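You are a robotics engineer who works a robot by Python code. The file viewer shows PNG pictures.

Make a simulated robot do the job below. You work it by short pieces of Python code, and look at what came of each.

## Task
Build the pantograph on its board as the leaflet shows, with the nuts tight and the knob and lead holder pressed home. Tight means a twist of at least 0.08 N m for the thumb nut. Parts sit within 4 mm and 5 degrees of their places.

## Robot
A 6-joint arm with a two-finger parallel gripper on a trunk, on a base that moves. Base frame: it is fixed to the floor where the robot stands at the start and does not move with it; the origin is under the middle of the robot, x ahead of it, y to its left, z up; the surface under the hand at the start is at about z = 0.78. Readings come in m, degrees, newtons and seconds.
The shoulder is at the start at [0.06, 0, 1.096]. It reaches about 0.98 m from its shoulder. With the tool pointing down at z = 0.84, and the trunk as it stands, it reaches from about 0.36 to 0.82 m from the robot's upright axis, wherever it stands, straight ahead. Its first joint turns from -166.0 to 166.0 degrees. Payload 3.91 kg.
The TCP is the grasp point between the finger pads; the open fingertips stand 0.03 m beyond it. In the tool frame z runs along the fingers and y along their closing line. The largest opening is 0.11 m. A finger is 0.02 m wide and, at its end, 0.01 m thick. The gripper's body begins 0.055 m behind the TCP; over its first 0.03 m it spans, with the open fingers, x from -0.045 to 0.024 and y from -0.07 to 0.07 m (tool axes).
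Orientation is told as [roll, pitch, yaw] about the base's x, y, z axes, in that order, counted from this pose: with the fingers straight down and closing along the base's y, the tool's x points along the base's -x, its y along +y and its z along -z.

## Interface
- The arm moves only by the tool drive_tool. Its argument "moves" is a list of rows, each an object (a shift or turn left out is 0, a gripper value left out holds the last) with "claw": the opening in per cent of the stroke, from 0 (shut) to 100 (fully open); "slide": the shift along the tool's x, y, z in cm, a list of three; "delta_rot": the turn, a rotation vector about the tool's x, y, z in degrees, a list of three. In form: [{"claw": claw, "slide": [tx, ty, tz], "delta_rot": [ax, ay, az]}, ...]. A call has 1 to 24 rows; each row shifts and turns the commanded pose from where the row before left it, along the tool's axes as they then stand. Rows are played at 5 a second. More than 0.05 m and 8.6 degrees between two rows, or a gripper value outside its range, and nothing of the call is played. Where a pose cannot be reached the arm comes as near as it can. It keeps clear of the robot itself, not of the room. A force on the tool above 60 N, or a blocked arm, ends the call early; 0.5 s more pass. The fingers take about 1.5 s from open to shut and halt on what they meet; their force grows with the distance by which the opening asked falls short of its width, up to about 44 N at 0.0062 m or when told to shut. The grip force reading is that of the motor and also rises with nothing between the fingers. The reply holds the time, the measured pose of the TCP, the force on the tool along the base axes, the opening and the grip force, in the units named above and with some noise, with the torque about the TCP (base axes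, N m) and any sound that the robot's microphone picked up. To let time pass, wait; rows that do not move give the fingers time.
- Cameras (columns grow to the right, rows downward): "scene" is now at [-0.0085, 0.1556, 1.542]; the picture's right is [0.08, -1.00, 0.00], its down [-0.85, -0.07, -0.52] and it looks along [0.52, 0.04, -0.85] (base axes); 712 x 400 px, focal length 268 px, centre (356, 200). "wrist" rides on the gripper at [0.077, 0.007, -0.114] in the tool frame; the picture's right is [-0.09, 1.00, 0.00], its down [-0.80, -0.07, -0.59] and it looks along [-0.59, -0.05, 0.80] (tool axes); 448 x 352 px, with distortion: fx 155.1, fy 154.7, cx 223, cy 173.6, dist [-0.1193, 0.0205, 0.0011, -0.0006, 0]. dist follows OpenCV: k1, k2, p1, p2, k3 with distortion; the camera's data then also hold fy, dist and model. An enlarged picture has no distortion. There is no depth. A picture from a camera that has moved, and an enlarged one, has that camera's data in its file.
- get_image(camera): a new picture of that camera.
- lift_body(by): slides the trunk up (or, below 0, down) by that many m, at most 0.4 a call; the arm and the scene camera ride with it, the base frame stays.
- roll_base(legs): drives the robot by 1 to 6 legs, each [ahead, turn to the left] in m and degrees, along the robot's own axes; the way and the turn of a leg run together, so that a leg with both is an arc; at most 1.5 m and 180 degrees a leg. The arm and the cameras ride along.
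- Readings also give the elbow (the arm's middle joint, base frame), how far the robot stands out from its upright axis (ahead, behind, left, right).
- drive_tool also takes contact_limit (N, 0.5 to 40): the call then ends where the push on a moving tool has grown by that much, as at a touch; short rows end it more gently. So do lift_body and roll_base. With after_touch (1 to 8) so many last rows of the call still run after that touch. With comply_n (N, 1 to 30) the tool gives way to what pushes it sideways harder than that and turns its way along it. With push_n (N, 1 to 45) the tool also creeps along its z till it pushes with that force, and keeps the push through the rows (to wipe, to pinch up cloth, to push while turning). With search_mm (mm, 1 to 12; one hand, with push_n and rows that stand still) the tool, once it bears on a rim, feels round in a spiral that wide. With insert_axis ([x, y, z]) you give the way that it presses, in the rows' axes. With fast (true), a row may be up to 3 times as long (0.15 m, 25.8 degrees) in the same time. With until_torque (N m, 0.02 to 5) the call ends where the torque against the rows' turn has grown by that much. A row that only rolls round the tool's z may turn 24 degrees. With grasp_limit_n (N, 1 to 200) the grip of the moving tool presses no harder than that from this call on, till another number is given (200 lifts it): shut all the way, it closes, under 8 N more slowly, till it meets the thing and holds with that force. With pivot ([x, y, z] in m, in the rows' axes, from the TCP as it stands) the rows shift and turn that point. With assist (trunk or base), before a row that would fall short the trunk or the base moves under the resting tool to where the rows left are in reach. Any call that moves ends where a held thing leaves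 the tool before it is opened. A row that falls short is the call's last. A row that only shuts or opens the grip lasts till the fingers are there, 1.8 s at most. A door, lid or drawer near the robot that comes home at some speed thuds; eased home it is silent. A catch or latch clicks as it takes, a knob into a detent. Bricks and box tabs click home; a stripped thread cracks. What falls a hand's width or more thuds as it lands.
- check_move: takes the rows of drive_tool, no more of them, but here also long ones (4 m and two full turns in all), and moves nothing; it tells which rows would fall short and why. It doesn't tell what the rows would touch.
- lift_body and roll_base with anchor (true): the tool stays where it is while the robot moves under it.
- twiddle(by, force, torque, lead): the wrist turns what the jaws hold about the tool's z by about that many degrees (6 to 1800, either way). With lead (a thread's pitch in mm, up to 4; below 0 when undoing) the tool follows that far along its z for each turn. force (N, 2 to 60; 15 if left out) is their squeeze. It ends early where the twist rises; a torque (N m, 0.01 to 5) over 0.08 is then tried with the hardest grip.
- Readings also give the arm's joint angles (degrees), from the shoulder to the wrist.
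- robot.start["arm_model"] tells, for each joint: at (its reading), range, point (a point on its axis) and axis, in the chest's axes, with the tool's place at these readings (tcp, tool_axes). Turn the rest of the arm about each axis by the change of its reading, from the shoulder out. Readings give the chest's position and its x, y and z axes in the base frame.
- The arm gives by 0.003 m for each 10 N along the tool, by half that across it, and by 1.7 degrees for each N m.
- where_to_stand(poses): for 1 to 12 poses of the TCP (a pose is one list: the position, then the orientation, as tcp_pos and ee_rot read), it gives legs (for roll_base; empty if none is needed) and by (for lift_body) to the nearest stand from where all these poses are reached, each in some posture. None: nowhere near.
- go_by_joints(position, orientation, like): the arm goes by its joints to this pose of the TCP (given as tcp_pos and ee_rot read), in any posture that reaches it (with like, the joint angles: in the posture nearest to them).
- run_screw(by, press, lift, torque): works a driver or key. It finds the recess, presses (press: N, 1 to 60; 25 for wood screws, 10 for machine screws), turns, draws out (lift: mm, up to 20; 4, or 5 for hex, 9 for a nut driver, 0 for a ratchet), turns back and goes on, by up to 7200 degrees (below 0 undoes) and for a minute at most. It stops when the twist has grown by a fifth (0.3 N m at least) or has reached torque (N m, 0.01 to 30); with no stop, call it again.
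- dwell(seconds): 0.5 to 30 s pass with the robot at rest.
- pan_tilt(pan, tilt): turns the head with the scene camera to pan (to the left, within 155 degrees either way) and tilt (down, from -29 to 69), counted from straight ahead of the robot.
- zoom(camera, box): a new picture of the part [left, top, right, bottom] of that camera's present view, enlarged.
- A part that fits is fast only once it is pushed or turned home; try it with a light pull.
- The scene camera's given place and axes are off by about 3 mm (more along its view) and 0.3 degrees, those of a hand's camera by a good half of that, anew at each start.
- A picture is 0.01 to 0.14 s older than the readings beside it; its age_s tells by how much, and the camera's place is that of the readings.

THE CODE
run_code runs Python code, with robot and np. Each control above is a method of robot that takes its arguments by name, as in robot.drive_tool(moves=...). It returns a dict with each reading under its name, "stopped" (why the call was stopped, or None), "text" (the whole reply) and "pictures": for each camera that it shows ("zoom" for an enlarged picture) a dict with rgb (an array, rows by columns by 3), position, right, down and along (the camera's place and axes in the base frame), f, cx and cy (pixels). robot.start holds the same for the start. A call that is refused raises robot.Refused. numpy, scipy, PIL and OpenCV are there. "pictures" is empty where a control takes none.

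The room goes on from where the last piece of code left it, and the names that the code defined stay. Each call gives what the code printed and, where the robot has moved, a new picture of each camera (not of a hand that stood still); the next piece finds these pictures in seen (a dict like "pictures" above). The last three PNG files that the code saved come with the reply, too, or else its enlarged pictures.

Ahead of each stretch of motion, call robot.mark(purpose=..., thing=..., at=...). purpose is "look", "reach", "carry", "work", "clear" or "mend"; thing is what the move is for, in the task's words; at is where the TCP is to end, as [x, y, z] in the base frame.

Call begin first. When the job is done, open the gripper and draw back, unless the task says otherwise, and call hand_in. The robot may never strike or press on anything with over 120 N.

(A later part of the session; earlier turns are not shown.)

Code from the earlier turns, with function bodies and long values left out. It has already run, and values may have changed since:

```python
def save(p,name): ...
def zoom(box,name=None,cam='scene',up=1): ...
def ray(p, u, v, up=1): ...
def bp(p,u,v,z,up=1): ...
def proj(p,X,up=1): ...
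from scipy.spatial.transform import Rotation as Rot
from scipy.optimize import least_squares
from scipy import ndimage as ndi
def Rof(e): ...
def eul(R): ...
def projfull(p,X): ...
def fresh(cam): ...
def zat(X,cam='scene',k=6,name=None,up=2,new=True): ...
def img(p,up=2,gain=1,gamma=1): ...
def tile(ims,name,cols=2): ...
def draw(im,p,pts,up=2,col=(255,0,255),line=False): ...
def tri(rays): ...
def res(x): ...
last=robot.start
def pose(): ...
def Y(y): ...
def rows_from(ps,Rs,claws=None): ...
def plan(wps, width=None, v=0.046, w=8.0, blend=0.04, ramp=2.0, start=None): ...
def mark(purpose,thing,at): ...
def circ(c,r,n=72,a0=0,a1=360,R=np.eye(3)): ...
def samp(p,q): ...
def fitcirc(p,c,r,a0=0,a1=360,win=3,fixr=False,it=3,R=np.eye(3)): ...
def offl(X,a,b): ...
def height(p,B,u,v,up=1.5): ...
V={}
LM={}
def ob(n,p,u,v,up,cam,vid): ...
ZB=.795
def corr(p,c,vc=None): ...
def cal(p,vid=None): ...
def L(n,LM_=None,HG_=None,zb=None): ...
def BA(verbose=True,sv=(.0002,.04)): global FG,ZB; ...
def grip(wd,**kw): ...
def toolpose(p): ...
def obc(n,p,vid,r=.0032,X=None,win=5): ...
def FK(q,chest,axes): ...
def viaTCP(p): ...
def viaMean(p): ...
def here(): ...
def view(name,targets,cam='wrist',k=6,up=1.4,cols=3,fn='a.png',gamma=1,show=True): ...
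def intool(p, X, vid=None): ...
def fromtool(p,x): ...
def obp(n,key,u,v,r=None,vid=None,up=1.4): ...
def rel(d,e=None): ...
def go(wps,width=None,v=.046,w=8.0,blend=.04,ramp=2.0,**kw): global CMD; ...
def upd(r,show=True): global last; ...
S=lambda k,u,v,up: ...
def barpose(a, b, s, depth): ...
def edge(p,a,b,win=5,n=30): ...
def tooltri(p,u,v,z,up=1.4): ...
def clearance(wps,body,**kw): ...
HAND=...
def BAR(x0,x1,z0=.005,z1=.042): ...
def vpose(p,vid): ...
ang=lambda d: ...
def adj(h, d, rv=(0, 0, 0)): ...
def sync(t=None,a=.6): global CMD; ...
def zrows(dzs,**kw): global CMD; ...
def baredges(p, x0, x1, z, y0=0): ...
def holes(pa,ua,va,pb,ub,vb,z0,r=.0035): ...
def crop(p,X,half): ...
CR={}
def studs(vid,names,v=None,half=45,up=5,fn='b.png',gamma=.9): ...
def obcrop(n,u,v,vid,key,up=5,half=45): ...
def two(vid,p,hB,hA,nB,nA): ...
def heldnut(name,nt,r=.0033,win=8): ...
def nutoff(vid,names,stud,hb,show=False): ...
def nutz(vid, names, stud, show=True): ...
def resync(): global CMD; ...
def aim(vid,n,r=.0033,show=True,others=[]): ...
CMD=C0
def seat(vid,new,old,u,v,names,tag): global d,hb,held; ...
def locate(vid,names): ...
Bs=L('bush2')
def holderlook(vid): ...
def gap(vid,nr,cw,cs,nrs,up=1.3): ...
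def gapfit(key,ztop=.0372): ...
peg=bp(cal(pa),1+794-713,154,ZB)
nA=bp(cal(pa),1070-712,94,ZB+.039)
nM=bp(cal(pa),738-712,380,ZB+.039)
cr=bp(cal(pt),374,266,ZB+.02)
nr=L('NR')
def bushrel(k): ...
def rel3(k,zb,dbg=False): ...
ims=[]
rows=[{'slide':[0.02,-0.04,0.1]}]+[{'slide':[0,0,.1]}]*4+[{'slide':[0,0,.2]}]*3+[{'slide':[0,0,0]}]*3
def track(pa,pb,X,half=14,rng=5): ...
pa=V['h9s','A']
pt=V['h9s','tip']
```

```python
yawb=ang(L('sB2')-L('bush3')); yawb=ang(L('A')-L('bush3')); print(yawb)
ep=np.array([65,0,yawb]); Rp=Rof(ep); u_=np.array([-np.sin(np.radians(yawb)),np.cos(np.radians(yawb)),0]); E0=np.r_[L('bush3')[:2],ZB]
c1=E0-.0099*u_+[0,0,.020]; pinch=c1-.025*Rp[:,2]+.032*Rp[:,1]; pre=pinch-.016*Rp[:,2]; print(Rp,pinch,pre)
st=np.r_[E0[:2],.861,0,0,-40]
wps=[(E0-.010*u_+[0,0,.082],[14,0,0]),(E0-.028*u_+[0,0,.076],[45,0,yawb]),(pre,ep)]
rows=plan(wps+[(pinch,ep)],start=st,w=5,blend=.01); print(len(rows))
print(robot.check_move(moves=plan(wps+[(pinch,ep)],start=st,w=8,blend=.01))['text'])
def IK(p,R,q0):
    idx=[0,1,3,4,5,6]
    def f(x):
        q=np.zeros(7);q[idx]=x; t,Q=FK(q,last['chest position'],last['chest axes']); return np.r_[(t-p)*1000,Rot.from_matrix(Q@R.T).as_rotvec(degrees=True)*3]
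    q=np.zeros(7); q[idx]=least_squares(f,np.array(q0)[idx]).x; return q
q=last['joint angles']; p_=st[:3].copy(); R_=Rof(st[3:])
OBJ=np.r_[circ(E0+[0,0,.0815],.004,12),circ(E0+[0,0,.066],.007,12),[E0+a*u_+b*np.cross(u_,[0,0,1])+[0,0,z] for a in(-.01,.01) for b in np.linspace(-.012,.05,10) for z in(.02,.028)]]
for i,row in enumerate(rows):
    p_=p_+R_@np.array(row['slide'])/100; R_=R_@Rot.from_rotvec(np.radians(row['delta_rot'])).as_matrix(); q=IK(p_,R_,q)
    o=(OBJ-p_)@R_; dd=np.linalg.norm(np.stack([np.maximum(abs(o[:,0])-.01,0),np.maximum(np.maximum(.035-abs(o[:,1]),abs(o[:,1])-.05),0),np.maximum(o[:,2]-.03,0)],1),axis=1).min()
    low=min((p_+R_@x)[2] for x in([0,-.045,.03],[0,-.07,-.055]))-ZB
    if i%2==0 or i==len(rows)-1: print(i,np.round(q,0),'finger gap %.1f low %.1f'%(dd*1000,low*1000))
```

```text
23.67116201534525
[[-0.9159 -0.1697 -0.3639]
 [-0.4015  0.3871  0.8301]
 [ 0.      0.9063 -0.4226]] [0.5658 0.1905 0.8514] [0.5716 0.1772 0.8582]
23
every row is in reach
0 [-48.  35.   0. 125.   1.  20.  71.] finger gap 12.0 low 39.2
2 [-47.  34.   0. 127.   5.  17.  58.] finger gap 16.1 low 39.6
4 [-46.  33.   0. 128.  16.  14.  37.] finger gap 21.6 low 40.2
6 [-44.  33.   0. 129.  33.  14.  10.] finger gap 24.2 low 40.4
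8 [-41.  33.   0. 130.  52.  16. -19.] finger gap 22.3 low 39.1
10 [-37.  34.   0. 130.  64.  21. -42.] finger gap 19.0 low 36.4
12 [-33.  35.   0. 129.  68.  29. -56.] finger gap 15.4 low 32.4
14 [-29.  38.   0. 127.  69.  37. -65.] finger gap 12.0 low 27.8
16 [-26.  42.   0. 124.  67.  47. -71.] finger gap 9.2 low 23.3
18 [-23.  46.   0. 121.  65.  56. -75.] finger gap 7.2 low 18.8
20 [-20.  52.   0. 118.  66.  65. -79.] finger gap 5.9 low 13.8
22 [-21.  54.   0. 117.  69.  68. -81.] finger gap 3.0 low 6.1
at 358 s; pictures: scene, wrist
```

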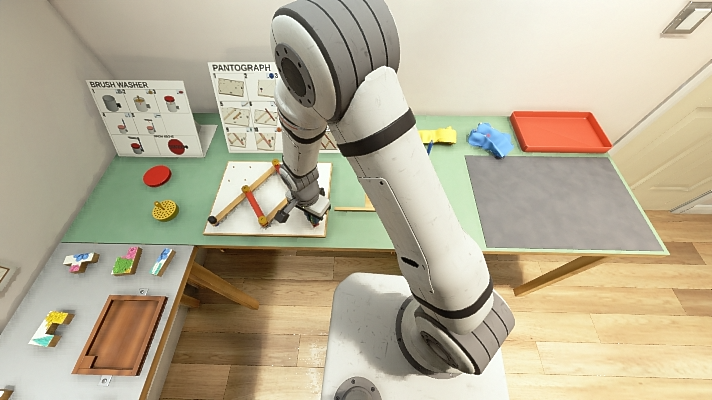

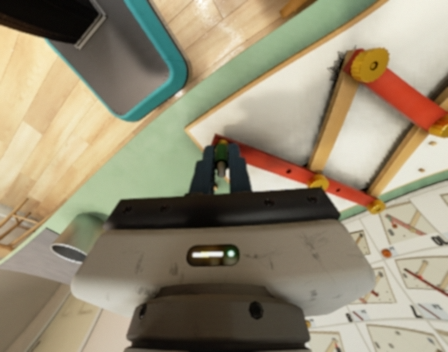

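```python
mark('mend','lead holder',pinch)
r=zrows([-3,-3.5]); r=grip(.070); sync()
assert r['width']>.06
r=go(wps,w=5,blend=.01,width=.070)
t,R=here(); vid='q1'
view(vid,{'low':E0+[0,0,.022]-.008*u_,'top':E0+[0,0,.068]},k=5,up=2,gamma=.8)
view(vid+'s',{'tip':Bs+[0,0,.01]},cam='scene',k=8,up=1.2,fn='b.png')
```

```text
t 359.2 tcp [0.5577, 0.2071, 0.8599] rot [0.2, -0.2, -39.9] F [1.1, 1.1, 2.5] T [0.02, -0.05, -0.05] w 0.0125 g 31.5 stop None {}
   est [0.5584 0.2061 0.86  ]
t 360.3 tcp [0.558, 0.2071, 0.8592] rot [0.1, -0.2, -40.0] F [-0.1, -0.3, 0.3] T [-0.01, -0.03, -0.02] w 0.0703 g 0.0 stop None {'mean force': [0.19, 0.16, 0.73]}
t 365.1 tcp [0.5709, 0.1795, 0.8579] rot [65.0, 0.2, 23.9] F [-0.4, -0.3, -0.3] T [-0.03, -0.01, -0.01] w 0.0703 g 0.0 stop None {}
   est [0.5721 0.1792 0.8575] [64.886   0.1862 23.8738] err mm [ 0.5  2.  -0.7]
at 365 s; pictures: scene, wrist, a.png, b.png
```

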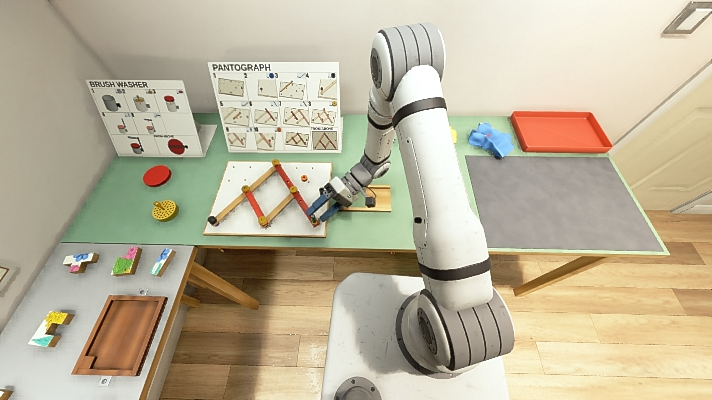

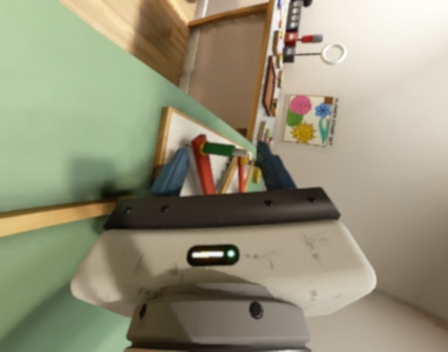

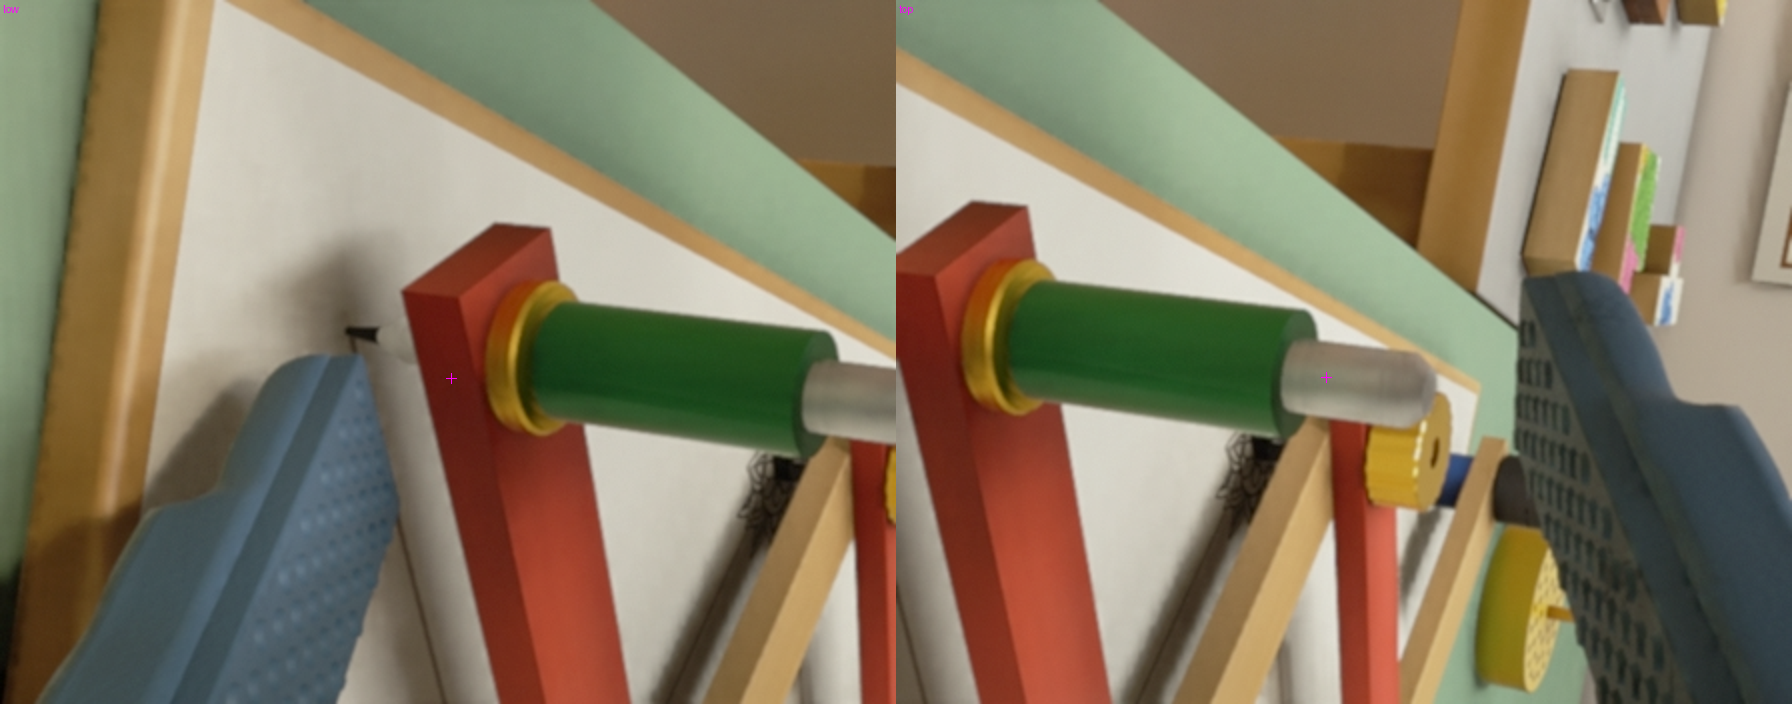

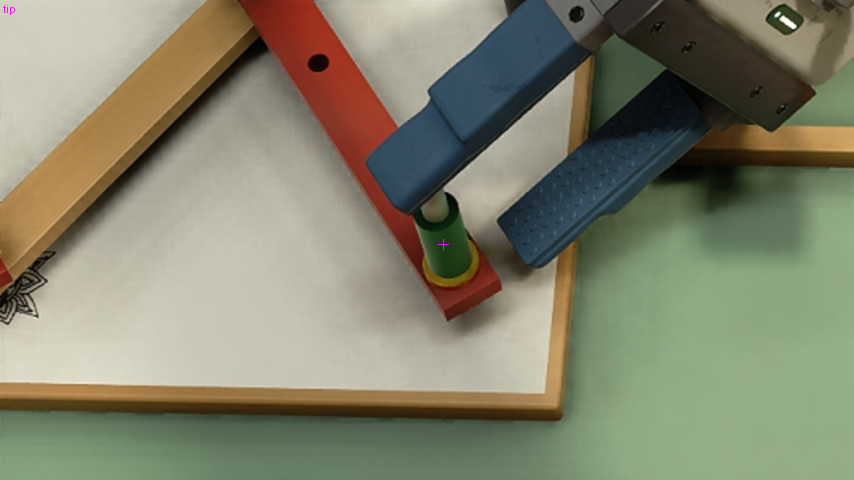

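```python
view(vid,{'NR':L('NR'),'gap':E0+[0,0,.03]},k=8,show=False)
p=V[vid,'low']; q=cal(p); obp('NR',('q1s','tip'),545,393,up=1.2); BA(False,sv=(.0006,.04)); qs=cal(V['q1s','tip'],'q1s')
for n,a,b in (('near top corner',(458,297),(494.5,273)),('near bottom corner',(402.5,291),(502,288.5)),('far top',(550,228),(441,307)),('far bottom',(495,223),(448,321))):
    X,er=tri([ray(q,*a,2),ray(qs,*b,1.2)]); print(n,(X-E0)@u_*1000,(X-E0)@Rp[:,0]*1000,(X-E0)[2]*1000,er,intool(p,X)*1000)
ax=(E0,np.array([0,0,1.]))
print('tip',tri([ray(q,347,331,2),ax]),'top',tri([ray(cal(V[vid,'top']),1427-896,392,2),ax]),ZB)
def sidegap(key,fn):
    q=cal(V[key]); c=crop(q,E0+[0,0,.031],90); return c,img(c,5,gamma=.7)
cg0,im=sidegap((vid,'gap'),'a.png')
pn=V[vid,'NR']; cn=crop(cal(pn),L('NR'),40); tile([im,draw(img(cn,5),cn,[L('NR')],5)],'a.png')
```

```text
near top corner -9.851476816929907 10.491952305149878 27.241246633022964 [1.13, 1.13] [ 11.5372 -25.4856  36.283 ]
near bottom corner -10.375580706803515 11.66808846819716 19.84407034432689 [0.06, 0.06] [ 12.6912 -32.4076  38.9533]
far top 9.781587801598755 10.940140401827687 27.260396869328353 [0.66, 0.66] [ 11.916  -17.136   54.0537]
far bottom 9.308461865601767 11.771527433894402 19.569441626758888 [0.07, 0.07] [ 12.7241 -24.3019  56.8933]
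tip (array([0.5583, 0.2079, 0.7928]), [0.18, 0.18]) top (array([0.5581, 0.2079, 0.871 ]), [0.01, 0.01]) 0.7918301411023364
at 365 s; pictures: a.png
```

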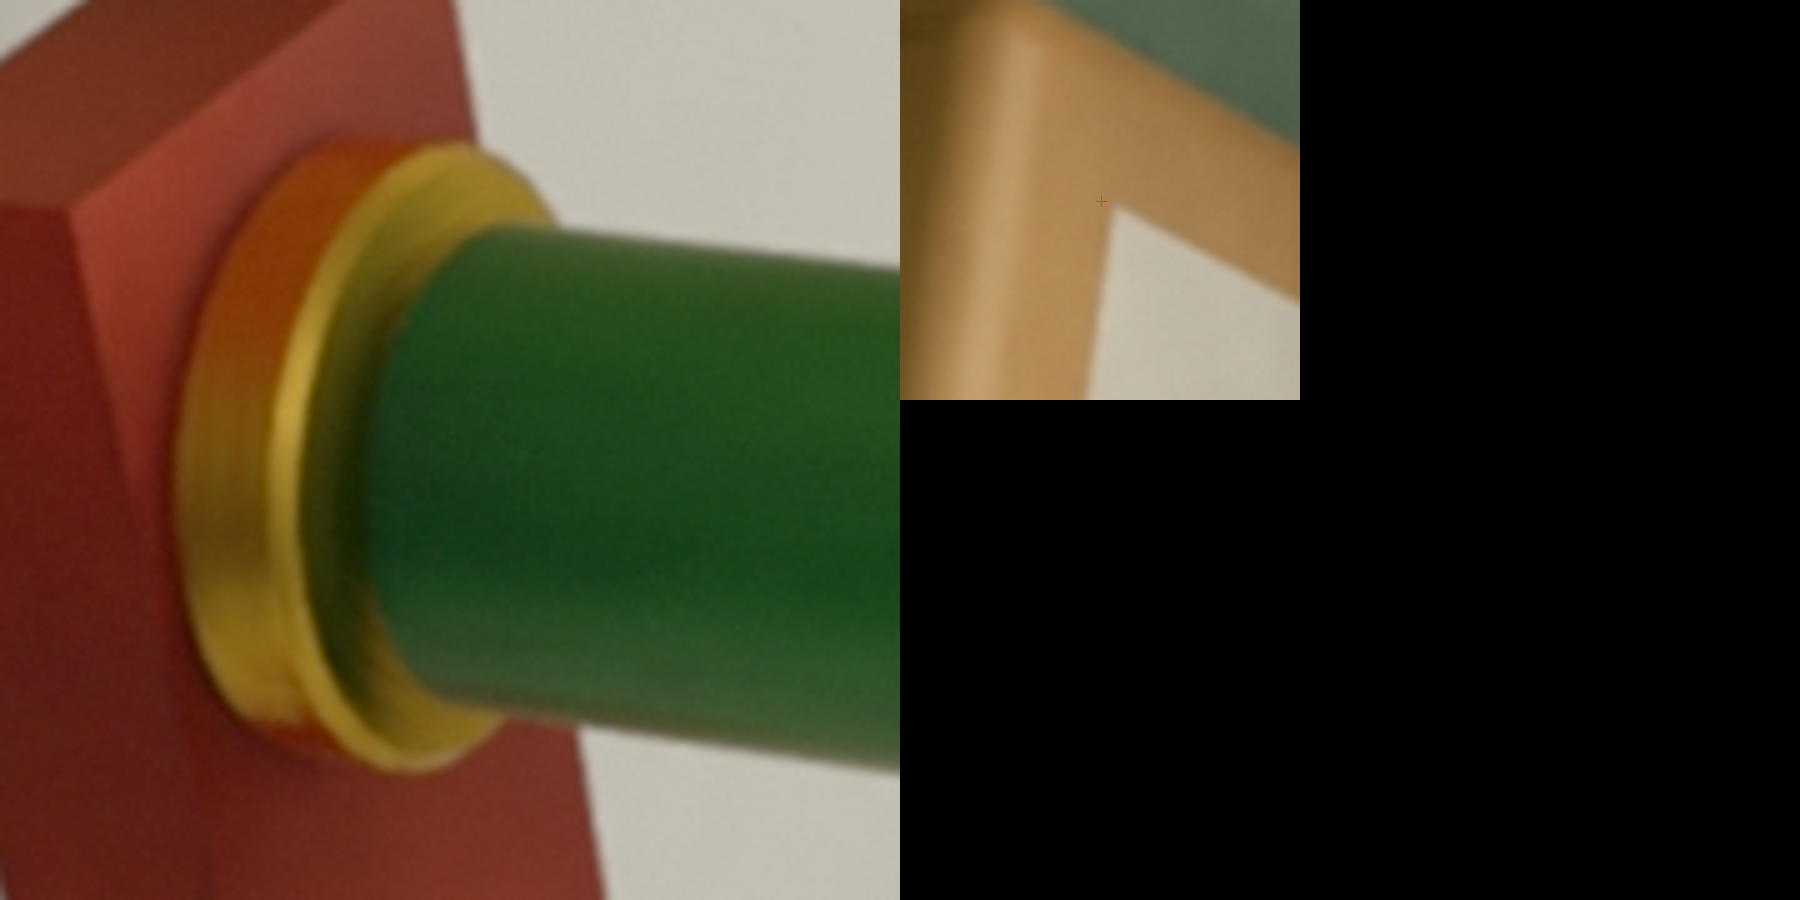

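```python
r=go([rel(Rp@[.0005,-.0003,.0138])],v=.003,ramp=1,contact_limit=3)
t,R=here(); vid='q2'
view(vid,{'low':E0+[0,0,.022]-.008*u_,'top':E0+[0,0,.068]},k=5,up=1.6,gamma=.8)
view(vid+'s',{'tip':Bs+[0,0,.01]},cam='scene',k=8,up=1.2,fn='b.png')
```

```text
t 366.7 tcp [0.5663, 0.1887, 0.8531] rot [64.9, 0.3, 23.9] F [-1.2, 0.8, 0.6] T [-0.02, -0.01, -0.01] w 0.0703 g 0.2 stop None {}
   est [0.5671 0.1896 0.8522] [64.795   0.2138 23.8298] err mm [0.9 1.3 0.2]
at 367 s; pictures: scene, wrist, a.png, b.png
```

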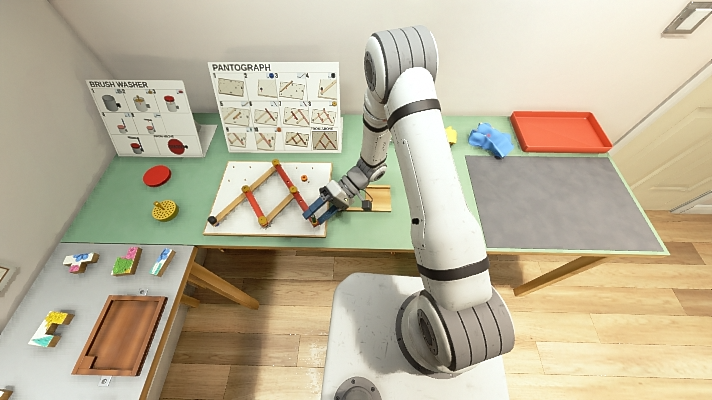

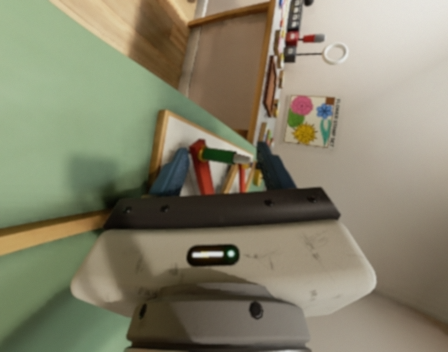

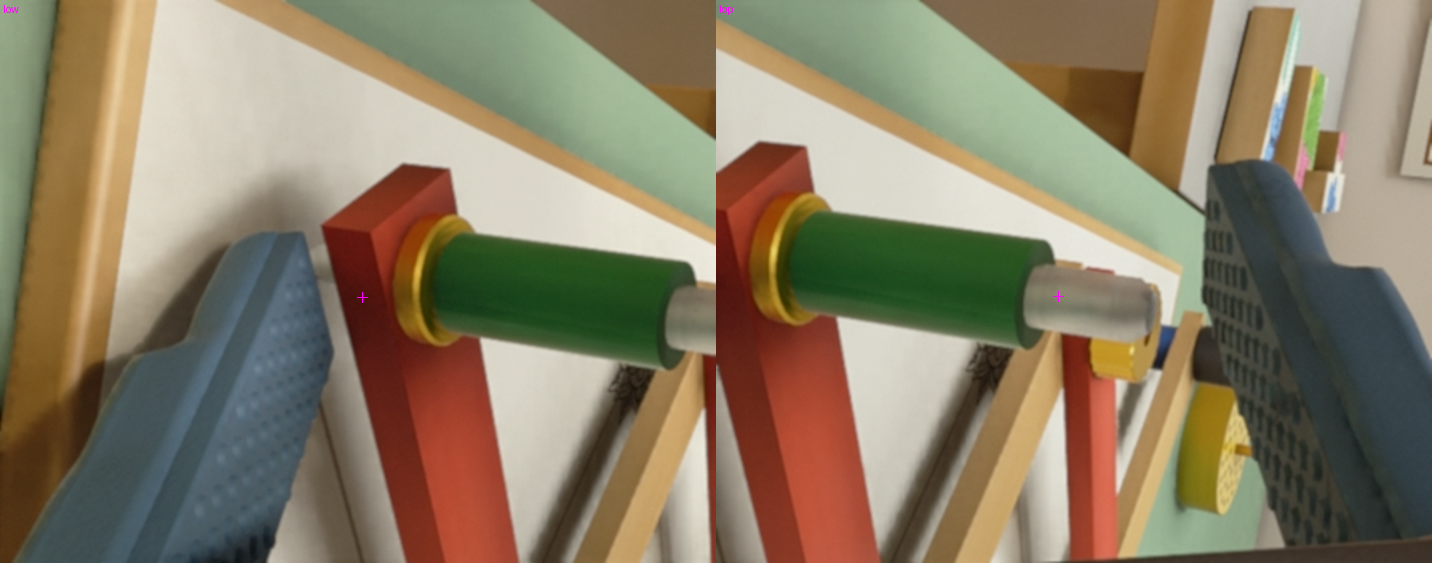

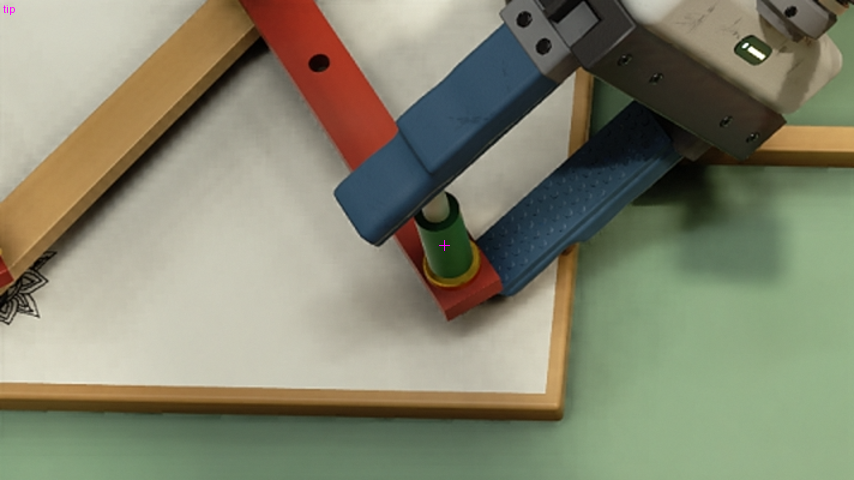

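```python
p=V[vid,'low']; X,er=tri([ray(cal(p),323,226,1.6),ray(qs,502,288.5,1.2)]); lo=intool(p,X); hi=intool(p,X+(.0025+.0102)*u_+[0,0,.0612]); print(lo*1000,er,hi*1000)
assert .022<lo[2]<.0275
r=upd(robot.drive_tool(moves=[{'claw':w_/1.1} for w_ in (66,62)]+[{'claw':62/1.1}],grasp_limit_n=18))
vid='q3'; view(vid,{'low':E0+[0,0,.022]-.008*u_,'top':E0+[0,0,.068]},k=5,up=1.6,gamma=.8)
```

```text
[ 12.3315 -32.113   26.2246] [0.09, 0.09] [12.5247 28.6682 11.6529]
t 367.7 tcp [0.5659, 0.1886, 0.8505] rot [64.9, 0.3, 23.9] F [0.4, 0.6, -0.5] T [0.03, -0.03, -0.04] w 0.0624 g 0.5 stop None {'mean force': [0.1, -0.02, -0.25]}
at 368 s; pictures: scene, wrist, a.png
```

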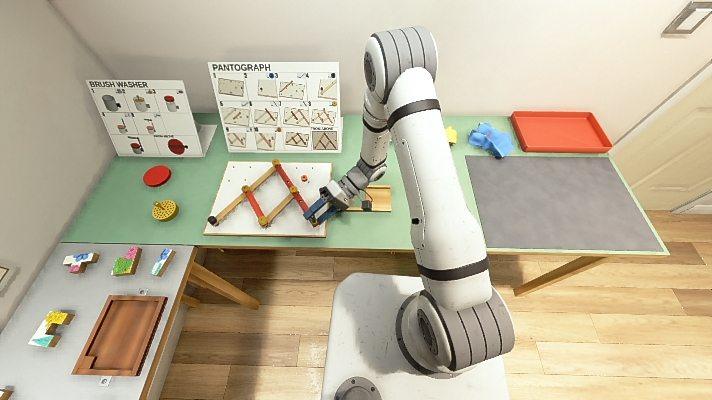

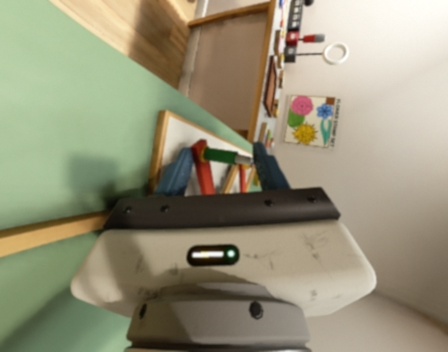

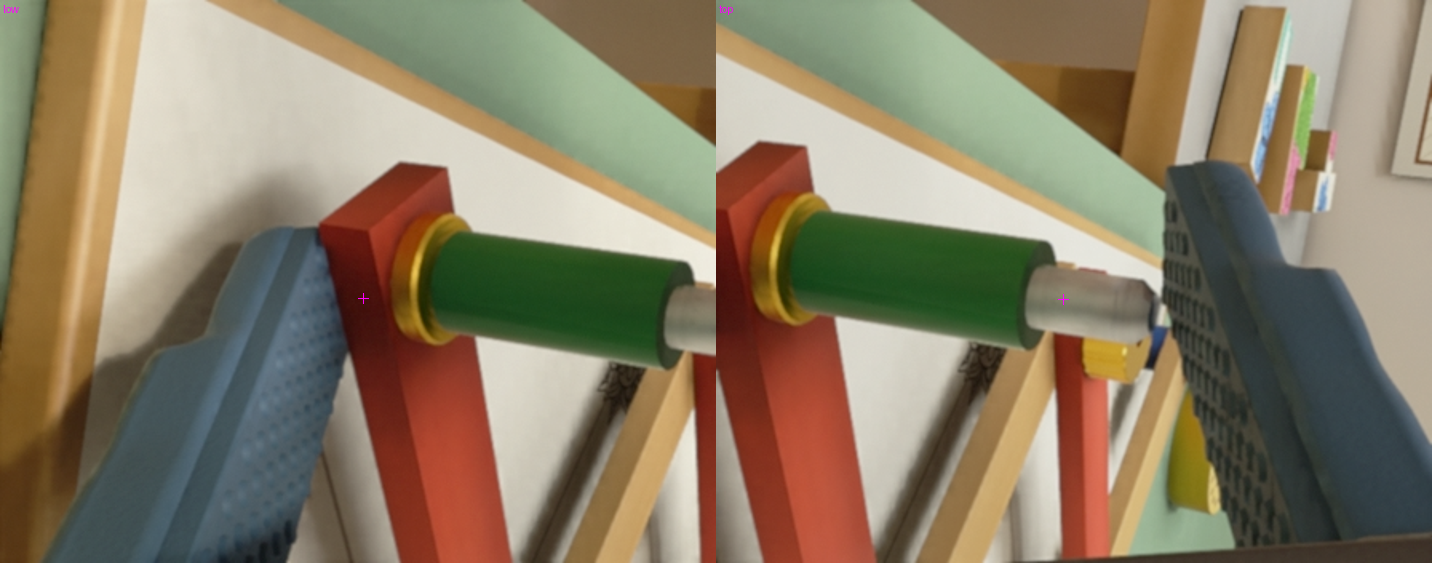

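```python
r=upd(robot.drive_tool(moves=[{'claw':w_/1.1} for w_ in (58.5,55,55,55)],grasp_limit_n=18))
vid='q4'; view(vid,{'low':E0+[0,0,.022]-.008*u_,'top':E0+[0,0,.068]},k=5,up=1.6,gamma=.8)
view(vid,{'gap':E0+[0,0,.03]},k=8,show=False); sidegap((vid,'gap'),'')[1].save('b.png')
```

```text
t 369.1 tcp [0.5663, 0.1886, 0.8505] rot [64.9, 0.3, 23.9] F [-0.7, 0.3, 0.0] T [-0.01, -0.02, 0.01] w 0.058 g 12.7 stop None {'mean force': [-0.38, 0.03, -0.57], 'heard': 'snap'}
at 369 s; pictures: scene, wrist, a.png, b.png
```

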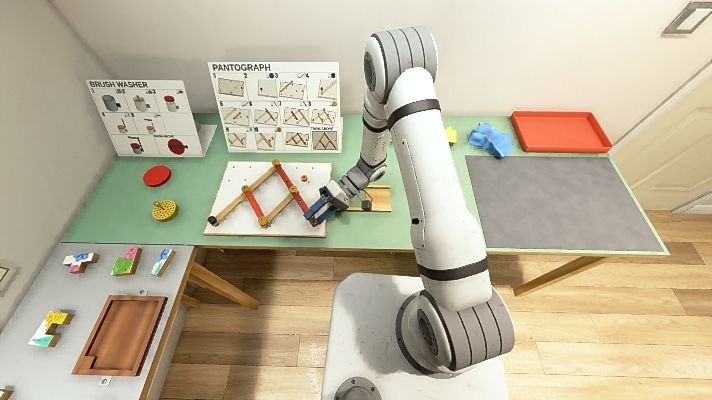

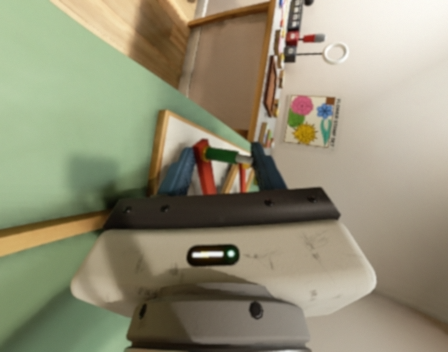

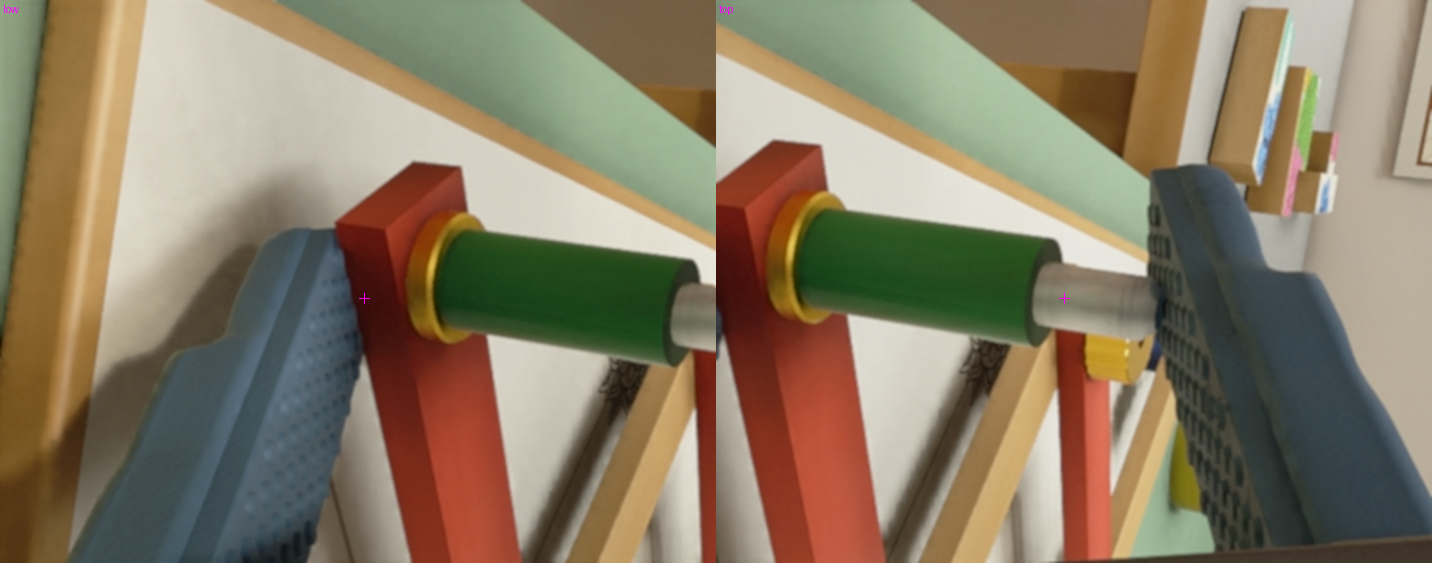

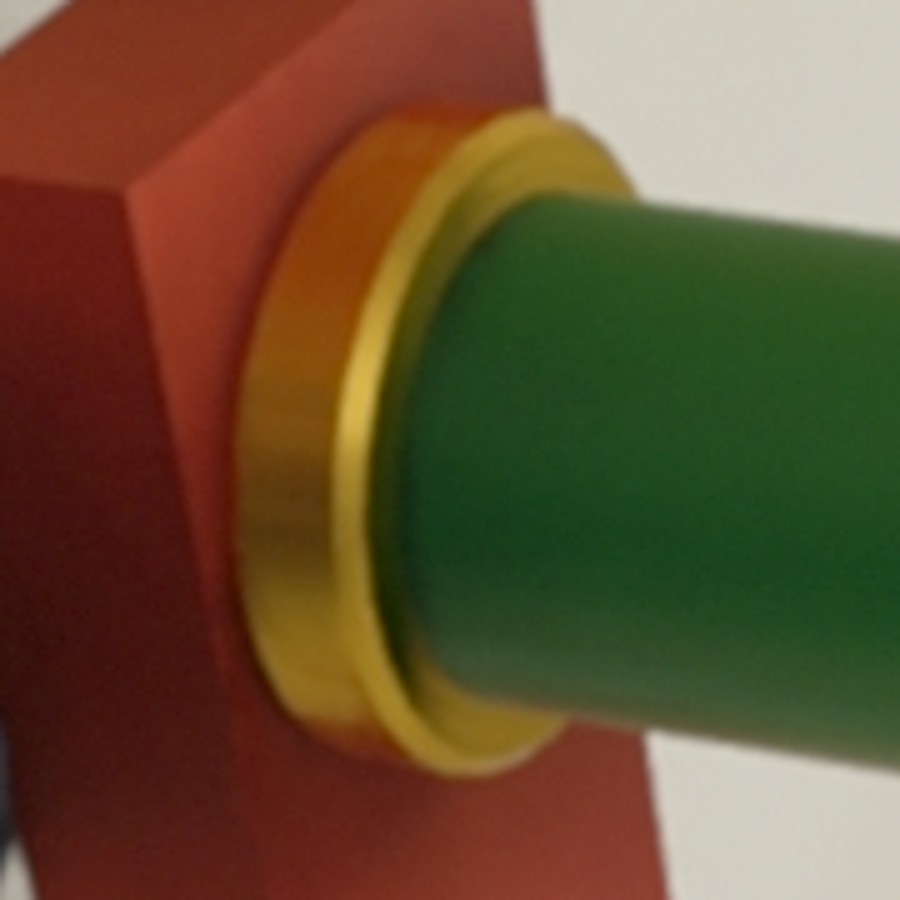

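```python
mark('clear','lead holder',CMD[:3]-.04*Rp[:,2])
r=upd(robot.drive_tool(moves=[{'claw':w_/1.1} for w_ in (62,68)],grasp_limit_n=200))
assert r['width']>.066
r=go([rel(Rp@[0,0,-.04])],v=.012,ramp=2)
vid='q5'; view(vid,{'low':E0+[0,0,.03]},k=5,up=1.6,gamma=.8)
view(vid,{'gap':E0+[0,0,.03]},k=8,show=False); sidegap((vid,'gap'),'')[1].crop((100,150,800,750)).save('b.png')
view(vid+'s',{'A':L('A')+[-.06,0,.02],'T':L('T')+[.03,-.04,.02]},cam='scene',k=7,up=1.2,fn='c.png',cols=2)
```

```text
t 369.9 tcp [0.5663, 0.1916, 0.8511] rot [64.9, 0.3, 23.9] F [-0.1, 0.5, 0.1] T [-0.01, 0.01, 0.02] w 0.0683 g 0.0 stop None {'mean force': [-0.48, -0.17, -0.09]}
t 371.5 tcp [0.5798, 0.1567, 0.8689] rot [64.9, 0.3, 23.9] F [-0.2, -0.1, 1.6] T [-0.01, 0.0, 0.02] w 0.0683 g 0.1 stop None {}
   est [0.5804 0.1564 0.8681] [64.8226  0.3036 23.7906] err mm [-0.4  1.3 -0.9]
at 372 s; pictures: scene, wrist, a.png, b.png, c.png
```

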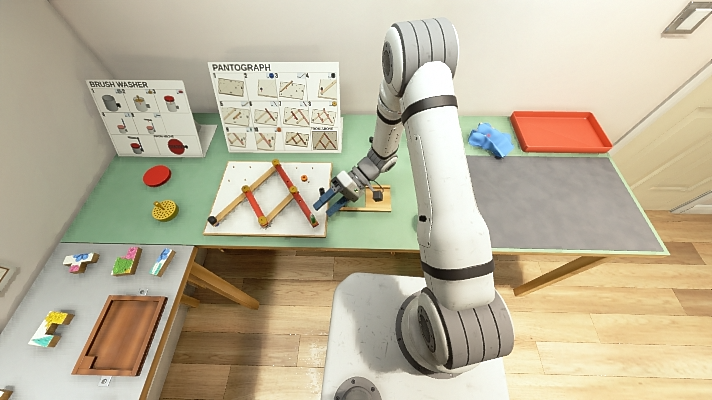

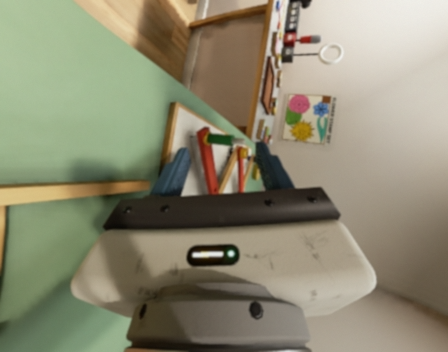

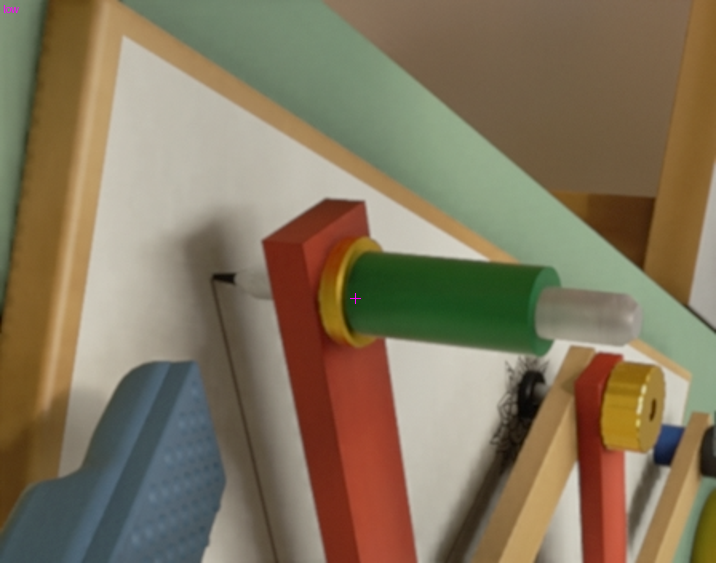

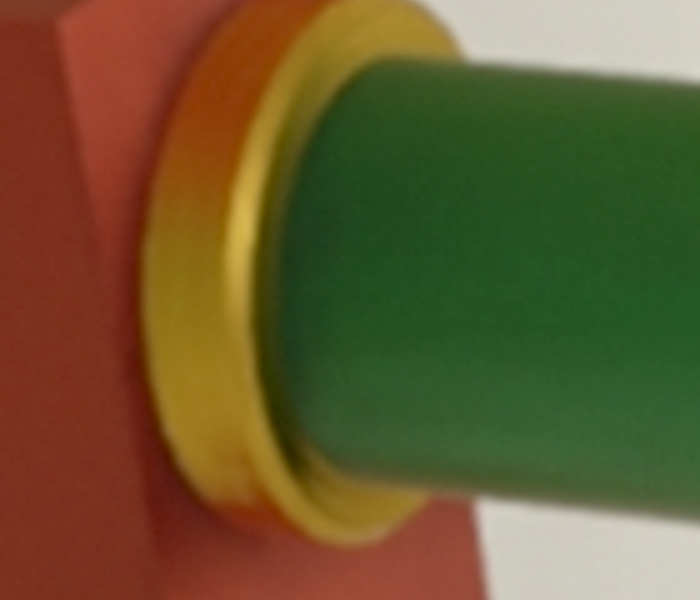

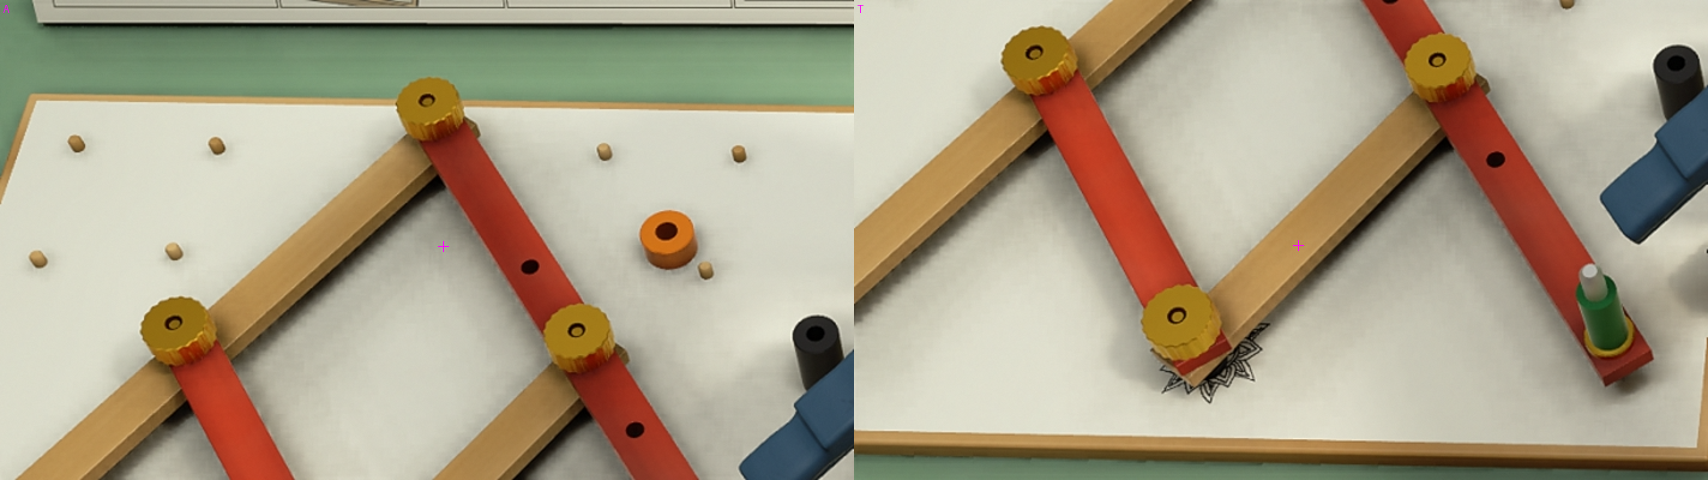

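```python
LM['htop2']=[*L('E')[:2],'htop']; obp('NR',(vid,'low'),122.5,36,up=1.6); obp('htop2',(vid,'low'),636,321,up=1.6); obp('htop2',('q5s','T'),1589.5,270.5,up=1.2); obc('orange',V['q5s','A'],'q5s',r=.0045)
BA(False,sv=(.0006,.04)); print((L('htop2')-L('E'))*1000)
sync(); X=L('orange'); yw=35; g=np.array([X[0],X[1],ZB+.033]); e=[0,0,yw]
wps=[([.625,.165,.905],[45,0,26]),([g[0],g[1],.895],[2,0,yw]),(g+[0,0,.02],e)]
print(robot.check_move(moves=plan(wps,start=CMD,w=6,v=.035,blend=.025))['text'],clearance(wps,HAND))
mark('reach','orange weight',g)
r=go(wps,width=.036,w=6,v=.035,blend=.025)
h,ok=aim('o1','orange',r=.0045)
```

```text
orange [0.7431 0.2283 0.8038] d 8.98 e 0.03
[-0.3828  0.5362 79.3035]
every row is in reach (11, {'rod': 0.235, 'holder': 0.004, 'leaflet': 0.092})
t 374.7 tcp [0.7429, 0.2283, 0.8462] rot [0.2, 0.1, 34.8] F [0.1, 0.6, -0.1] T [-0.04, -0.01, -0.01] w 0.0362 g 0.1 stop None {}
   est [0.7438 0.2283 0.8465] [ 0.1491  0.1422 34.7728] err mm [ 0.9 -0.1  1.4]
orange in tool [-0.3087  0.2572 42.4409] d 8.99 e 0.02 moved [0.8687 0.2922 0.    ]
at 375 s; pictures: scene, wrist, a.png
```

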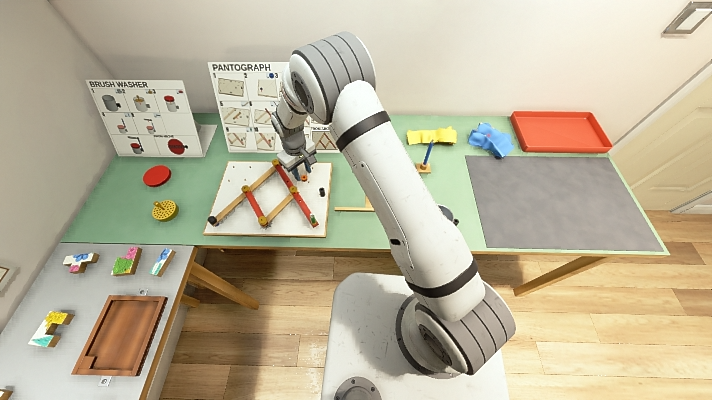

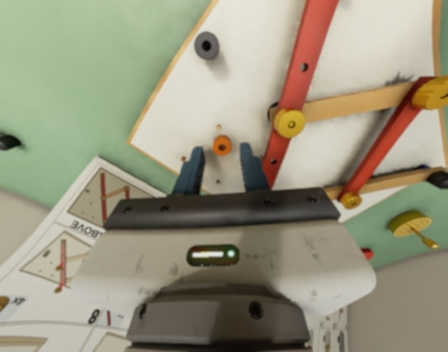

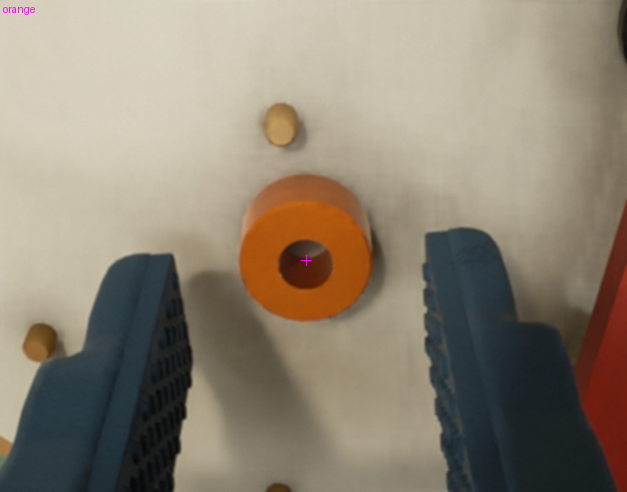

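```python
R=toolpose(V['o1','orange'])[1]; dd=R@(h-[0,0,.021])
r=go([rel(dd*[.5,.5,1])],v=.008,ramp=1)
h,ok=aim('o2','orange',r=.0045,show=False); assert ok and abs(h[0])<.003
r=grip(.018); held=heldnut('o3',h,r=.0045); assert .019<r['width']<.024
sync(); S_=L('htop2'); hb=held+[0,0,.012]; tgt=S_-Y(yw)@hb
mark('carry','orange weight',tgt-[0,0,.0155])
r=go([(np.r_[CMD[:2],tgt[2]+.02],CMD[3:]),(tgt+[0,0,.029],[0,0,yw])],v=.035,blend=.045)
vid='o4'; view(vid,{'s':S_,'NR':L('NR')},k=6)
```

```text
t 375.7 tcp [0.7422, 0.2276, 0.8256] rot [0.2, 0.1, 34.8] F [-0.1, 0.6, -0.4] T [-0.01, 0.01, 0.03] w 0.0362 g 0.1 stop None {}
   est [0.7431 0.2275 0.8257] [ 0.2142  0.0962 34.7379] err mm [ 0.2 -1.1  1.9]
orange in tool [-1.1012  0.3537 21.5677] d 9.05 e 0.03 moved [0.8013 0.0967 0.    ]
t 377.0 tcp [0.7424, 0.2278, 0.8258] rot [-0.1, -0.1, 34.8] F [0.2, 0.3, 0.4] T [-0.03, -0.02, -0.06] w 0.0211 g 21.1 stop None {'mean force': [-0.04, -0.21, 0.01]}
held [-1.0464  0.1547 21.5669] d 9.11 e 0.02
t 379.5 tcp [0.556, 0.2079, 0.9334] rot [0.3, -0.1, 34.8] F [0.5, -0.4, 0.0] T [0.0, 0.01, 0.01] w 0.0211 g 20.7 stop None {}
   est [0.5568 0.2081 0.9338] [ 0.183  -0.0656 34.8533] err mm [-0.1 -0.7 -0.3]
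at 379 s; pictures: scene, wrist, a.png
```

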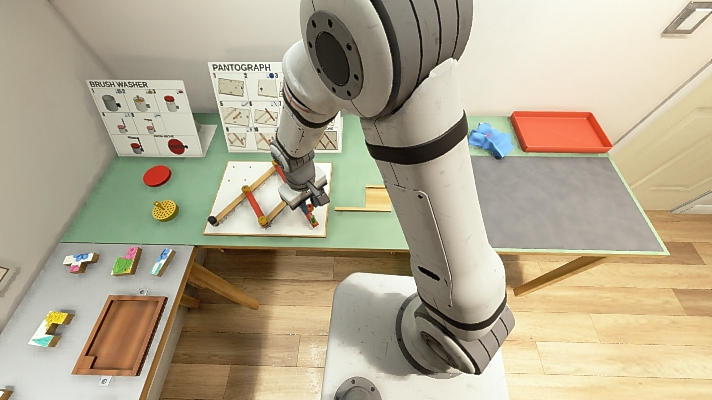

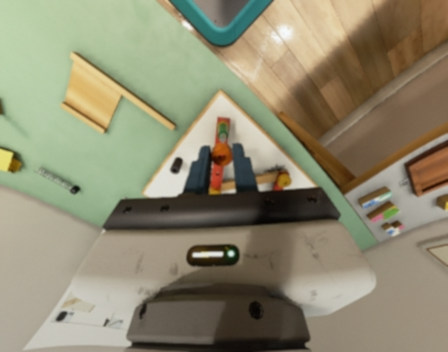

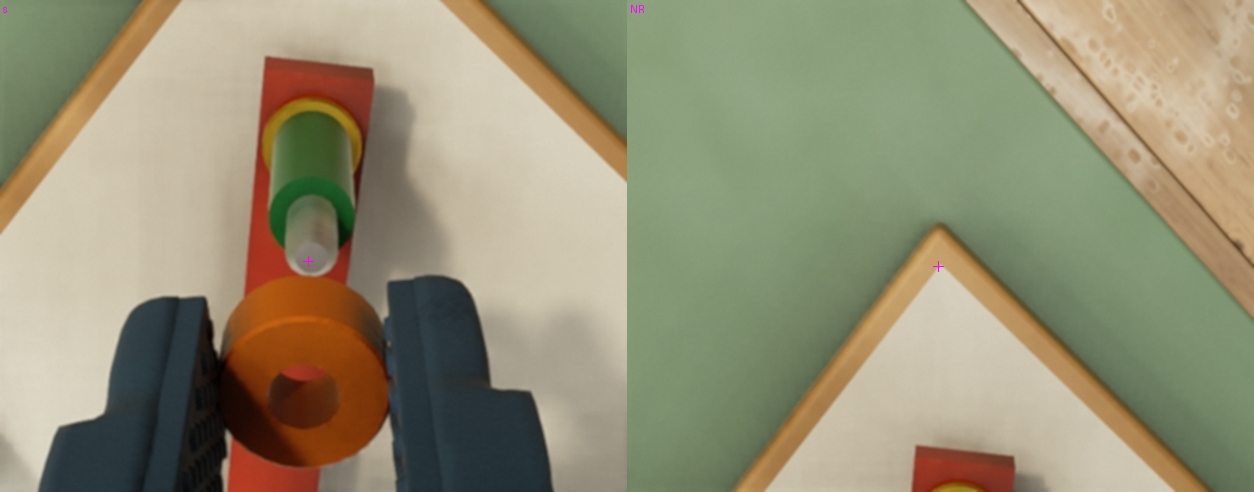

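```python
obp('htop2',(vid,'s'),311.5,257.5); obp('NR',(vid,'NR'),940,262); BA(False,sv=(.0006,.04))
t,R=vpose(V[vid,'s'],vid); d=bp(cal(V[vid,'s'],vid),311.5,257.5,L('htop2')[2],1.4)-(t+R@hb); print(d*1000); z0=t[2]+d[2]
r=go([rel(d*[.8,.8,1]+[0,0,.003])],v=.01,ramp=1)
vid='o5'; view(vid,{'s':S_},k=6,show=False); p=V[vid,'s']
X,rr,e_=fitcirc(cal(p),np.r_[S_[:2],ZB+.0318],.007,a0=-60,a1=60,R=toolpose(p)[1],fixr=True,win=4); d=X-fromtool(p,hb); print(d*1000,e_)
assert np.linalg.norm(d[:2])<.002
r=go([rel([d[0]*.5,d[1]*.5,-.002]),rel([d[0]*.5,d[1]*.5,-.021])],v=.0025,blend=.0003,ramp=0,contact_limit=3)
print('onto spigot',(z0-here()[0][2])*1000)
view('o6',{'s':S_-[0,0,.015]},k=6); view('o6s',{'s':S_-[0,0,.02]},cam='scene',k=12,up=1,fn='b.png')
```

```text
[ -0.629    0.6519 -28.8725]
t 380.7 tcp [0.5558, 0.2097, 0.9084] rot [0.3, 0.0, 34.8] F [-0.3, 0.5, -0.1] T [0.01, 0.02, 0.01] w 0.0211 g 20.8 stop None {}
   est [0.5566 0.209  0.9087] [ 0.2144 -0.0406 34.6988] err mm [ 0.2 -0.4  0.5]
[  1.0055   0.0042 -51.148 ] 0.012445288590026138
t 383.4 tcp [0.5565, 0.2099, 0.8886] rot [0.3, -0.1, 34.8] F [0.6, 0.1, 0.6] T [0.01, 0.02, 0.02] w 0.0211 g 20.9 stop stopped in row 9: the force on the tool changed by as much as was asked; the commanded pose now lies on the row's line, as far along as the tool got {}
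   est [0.5576 0.209  0.8888] [ 0.1532 -0.1138 34.8087] err mm [ 0.7 -0.3  1.6]
onto spigot 16.252486190269533
at 383 s; pictures: scene, wrist, a.png, b.png
```

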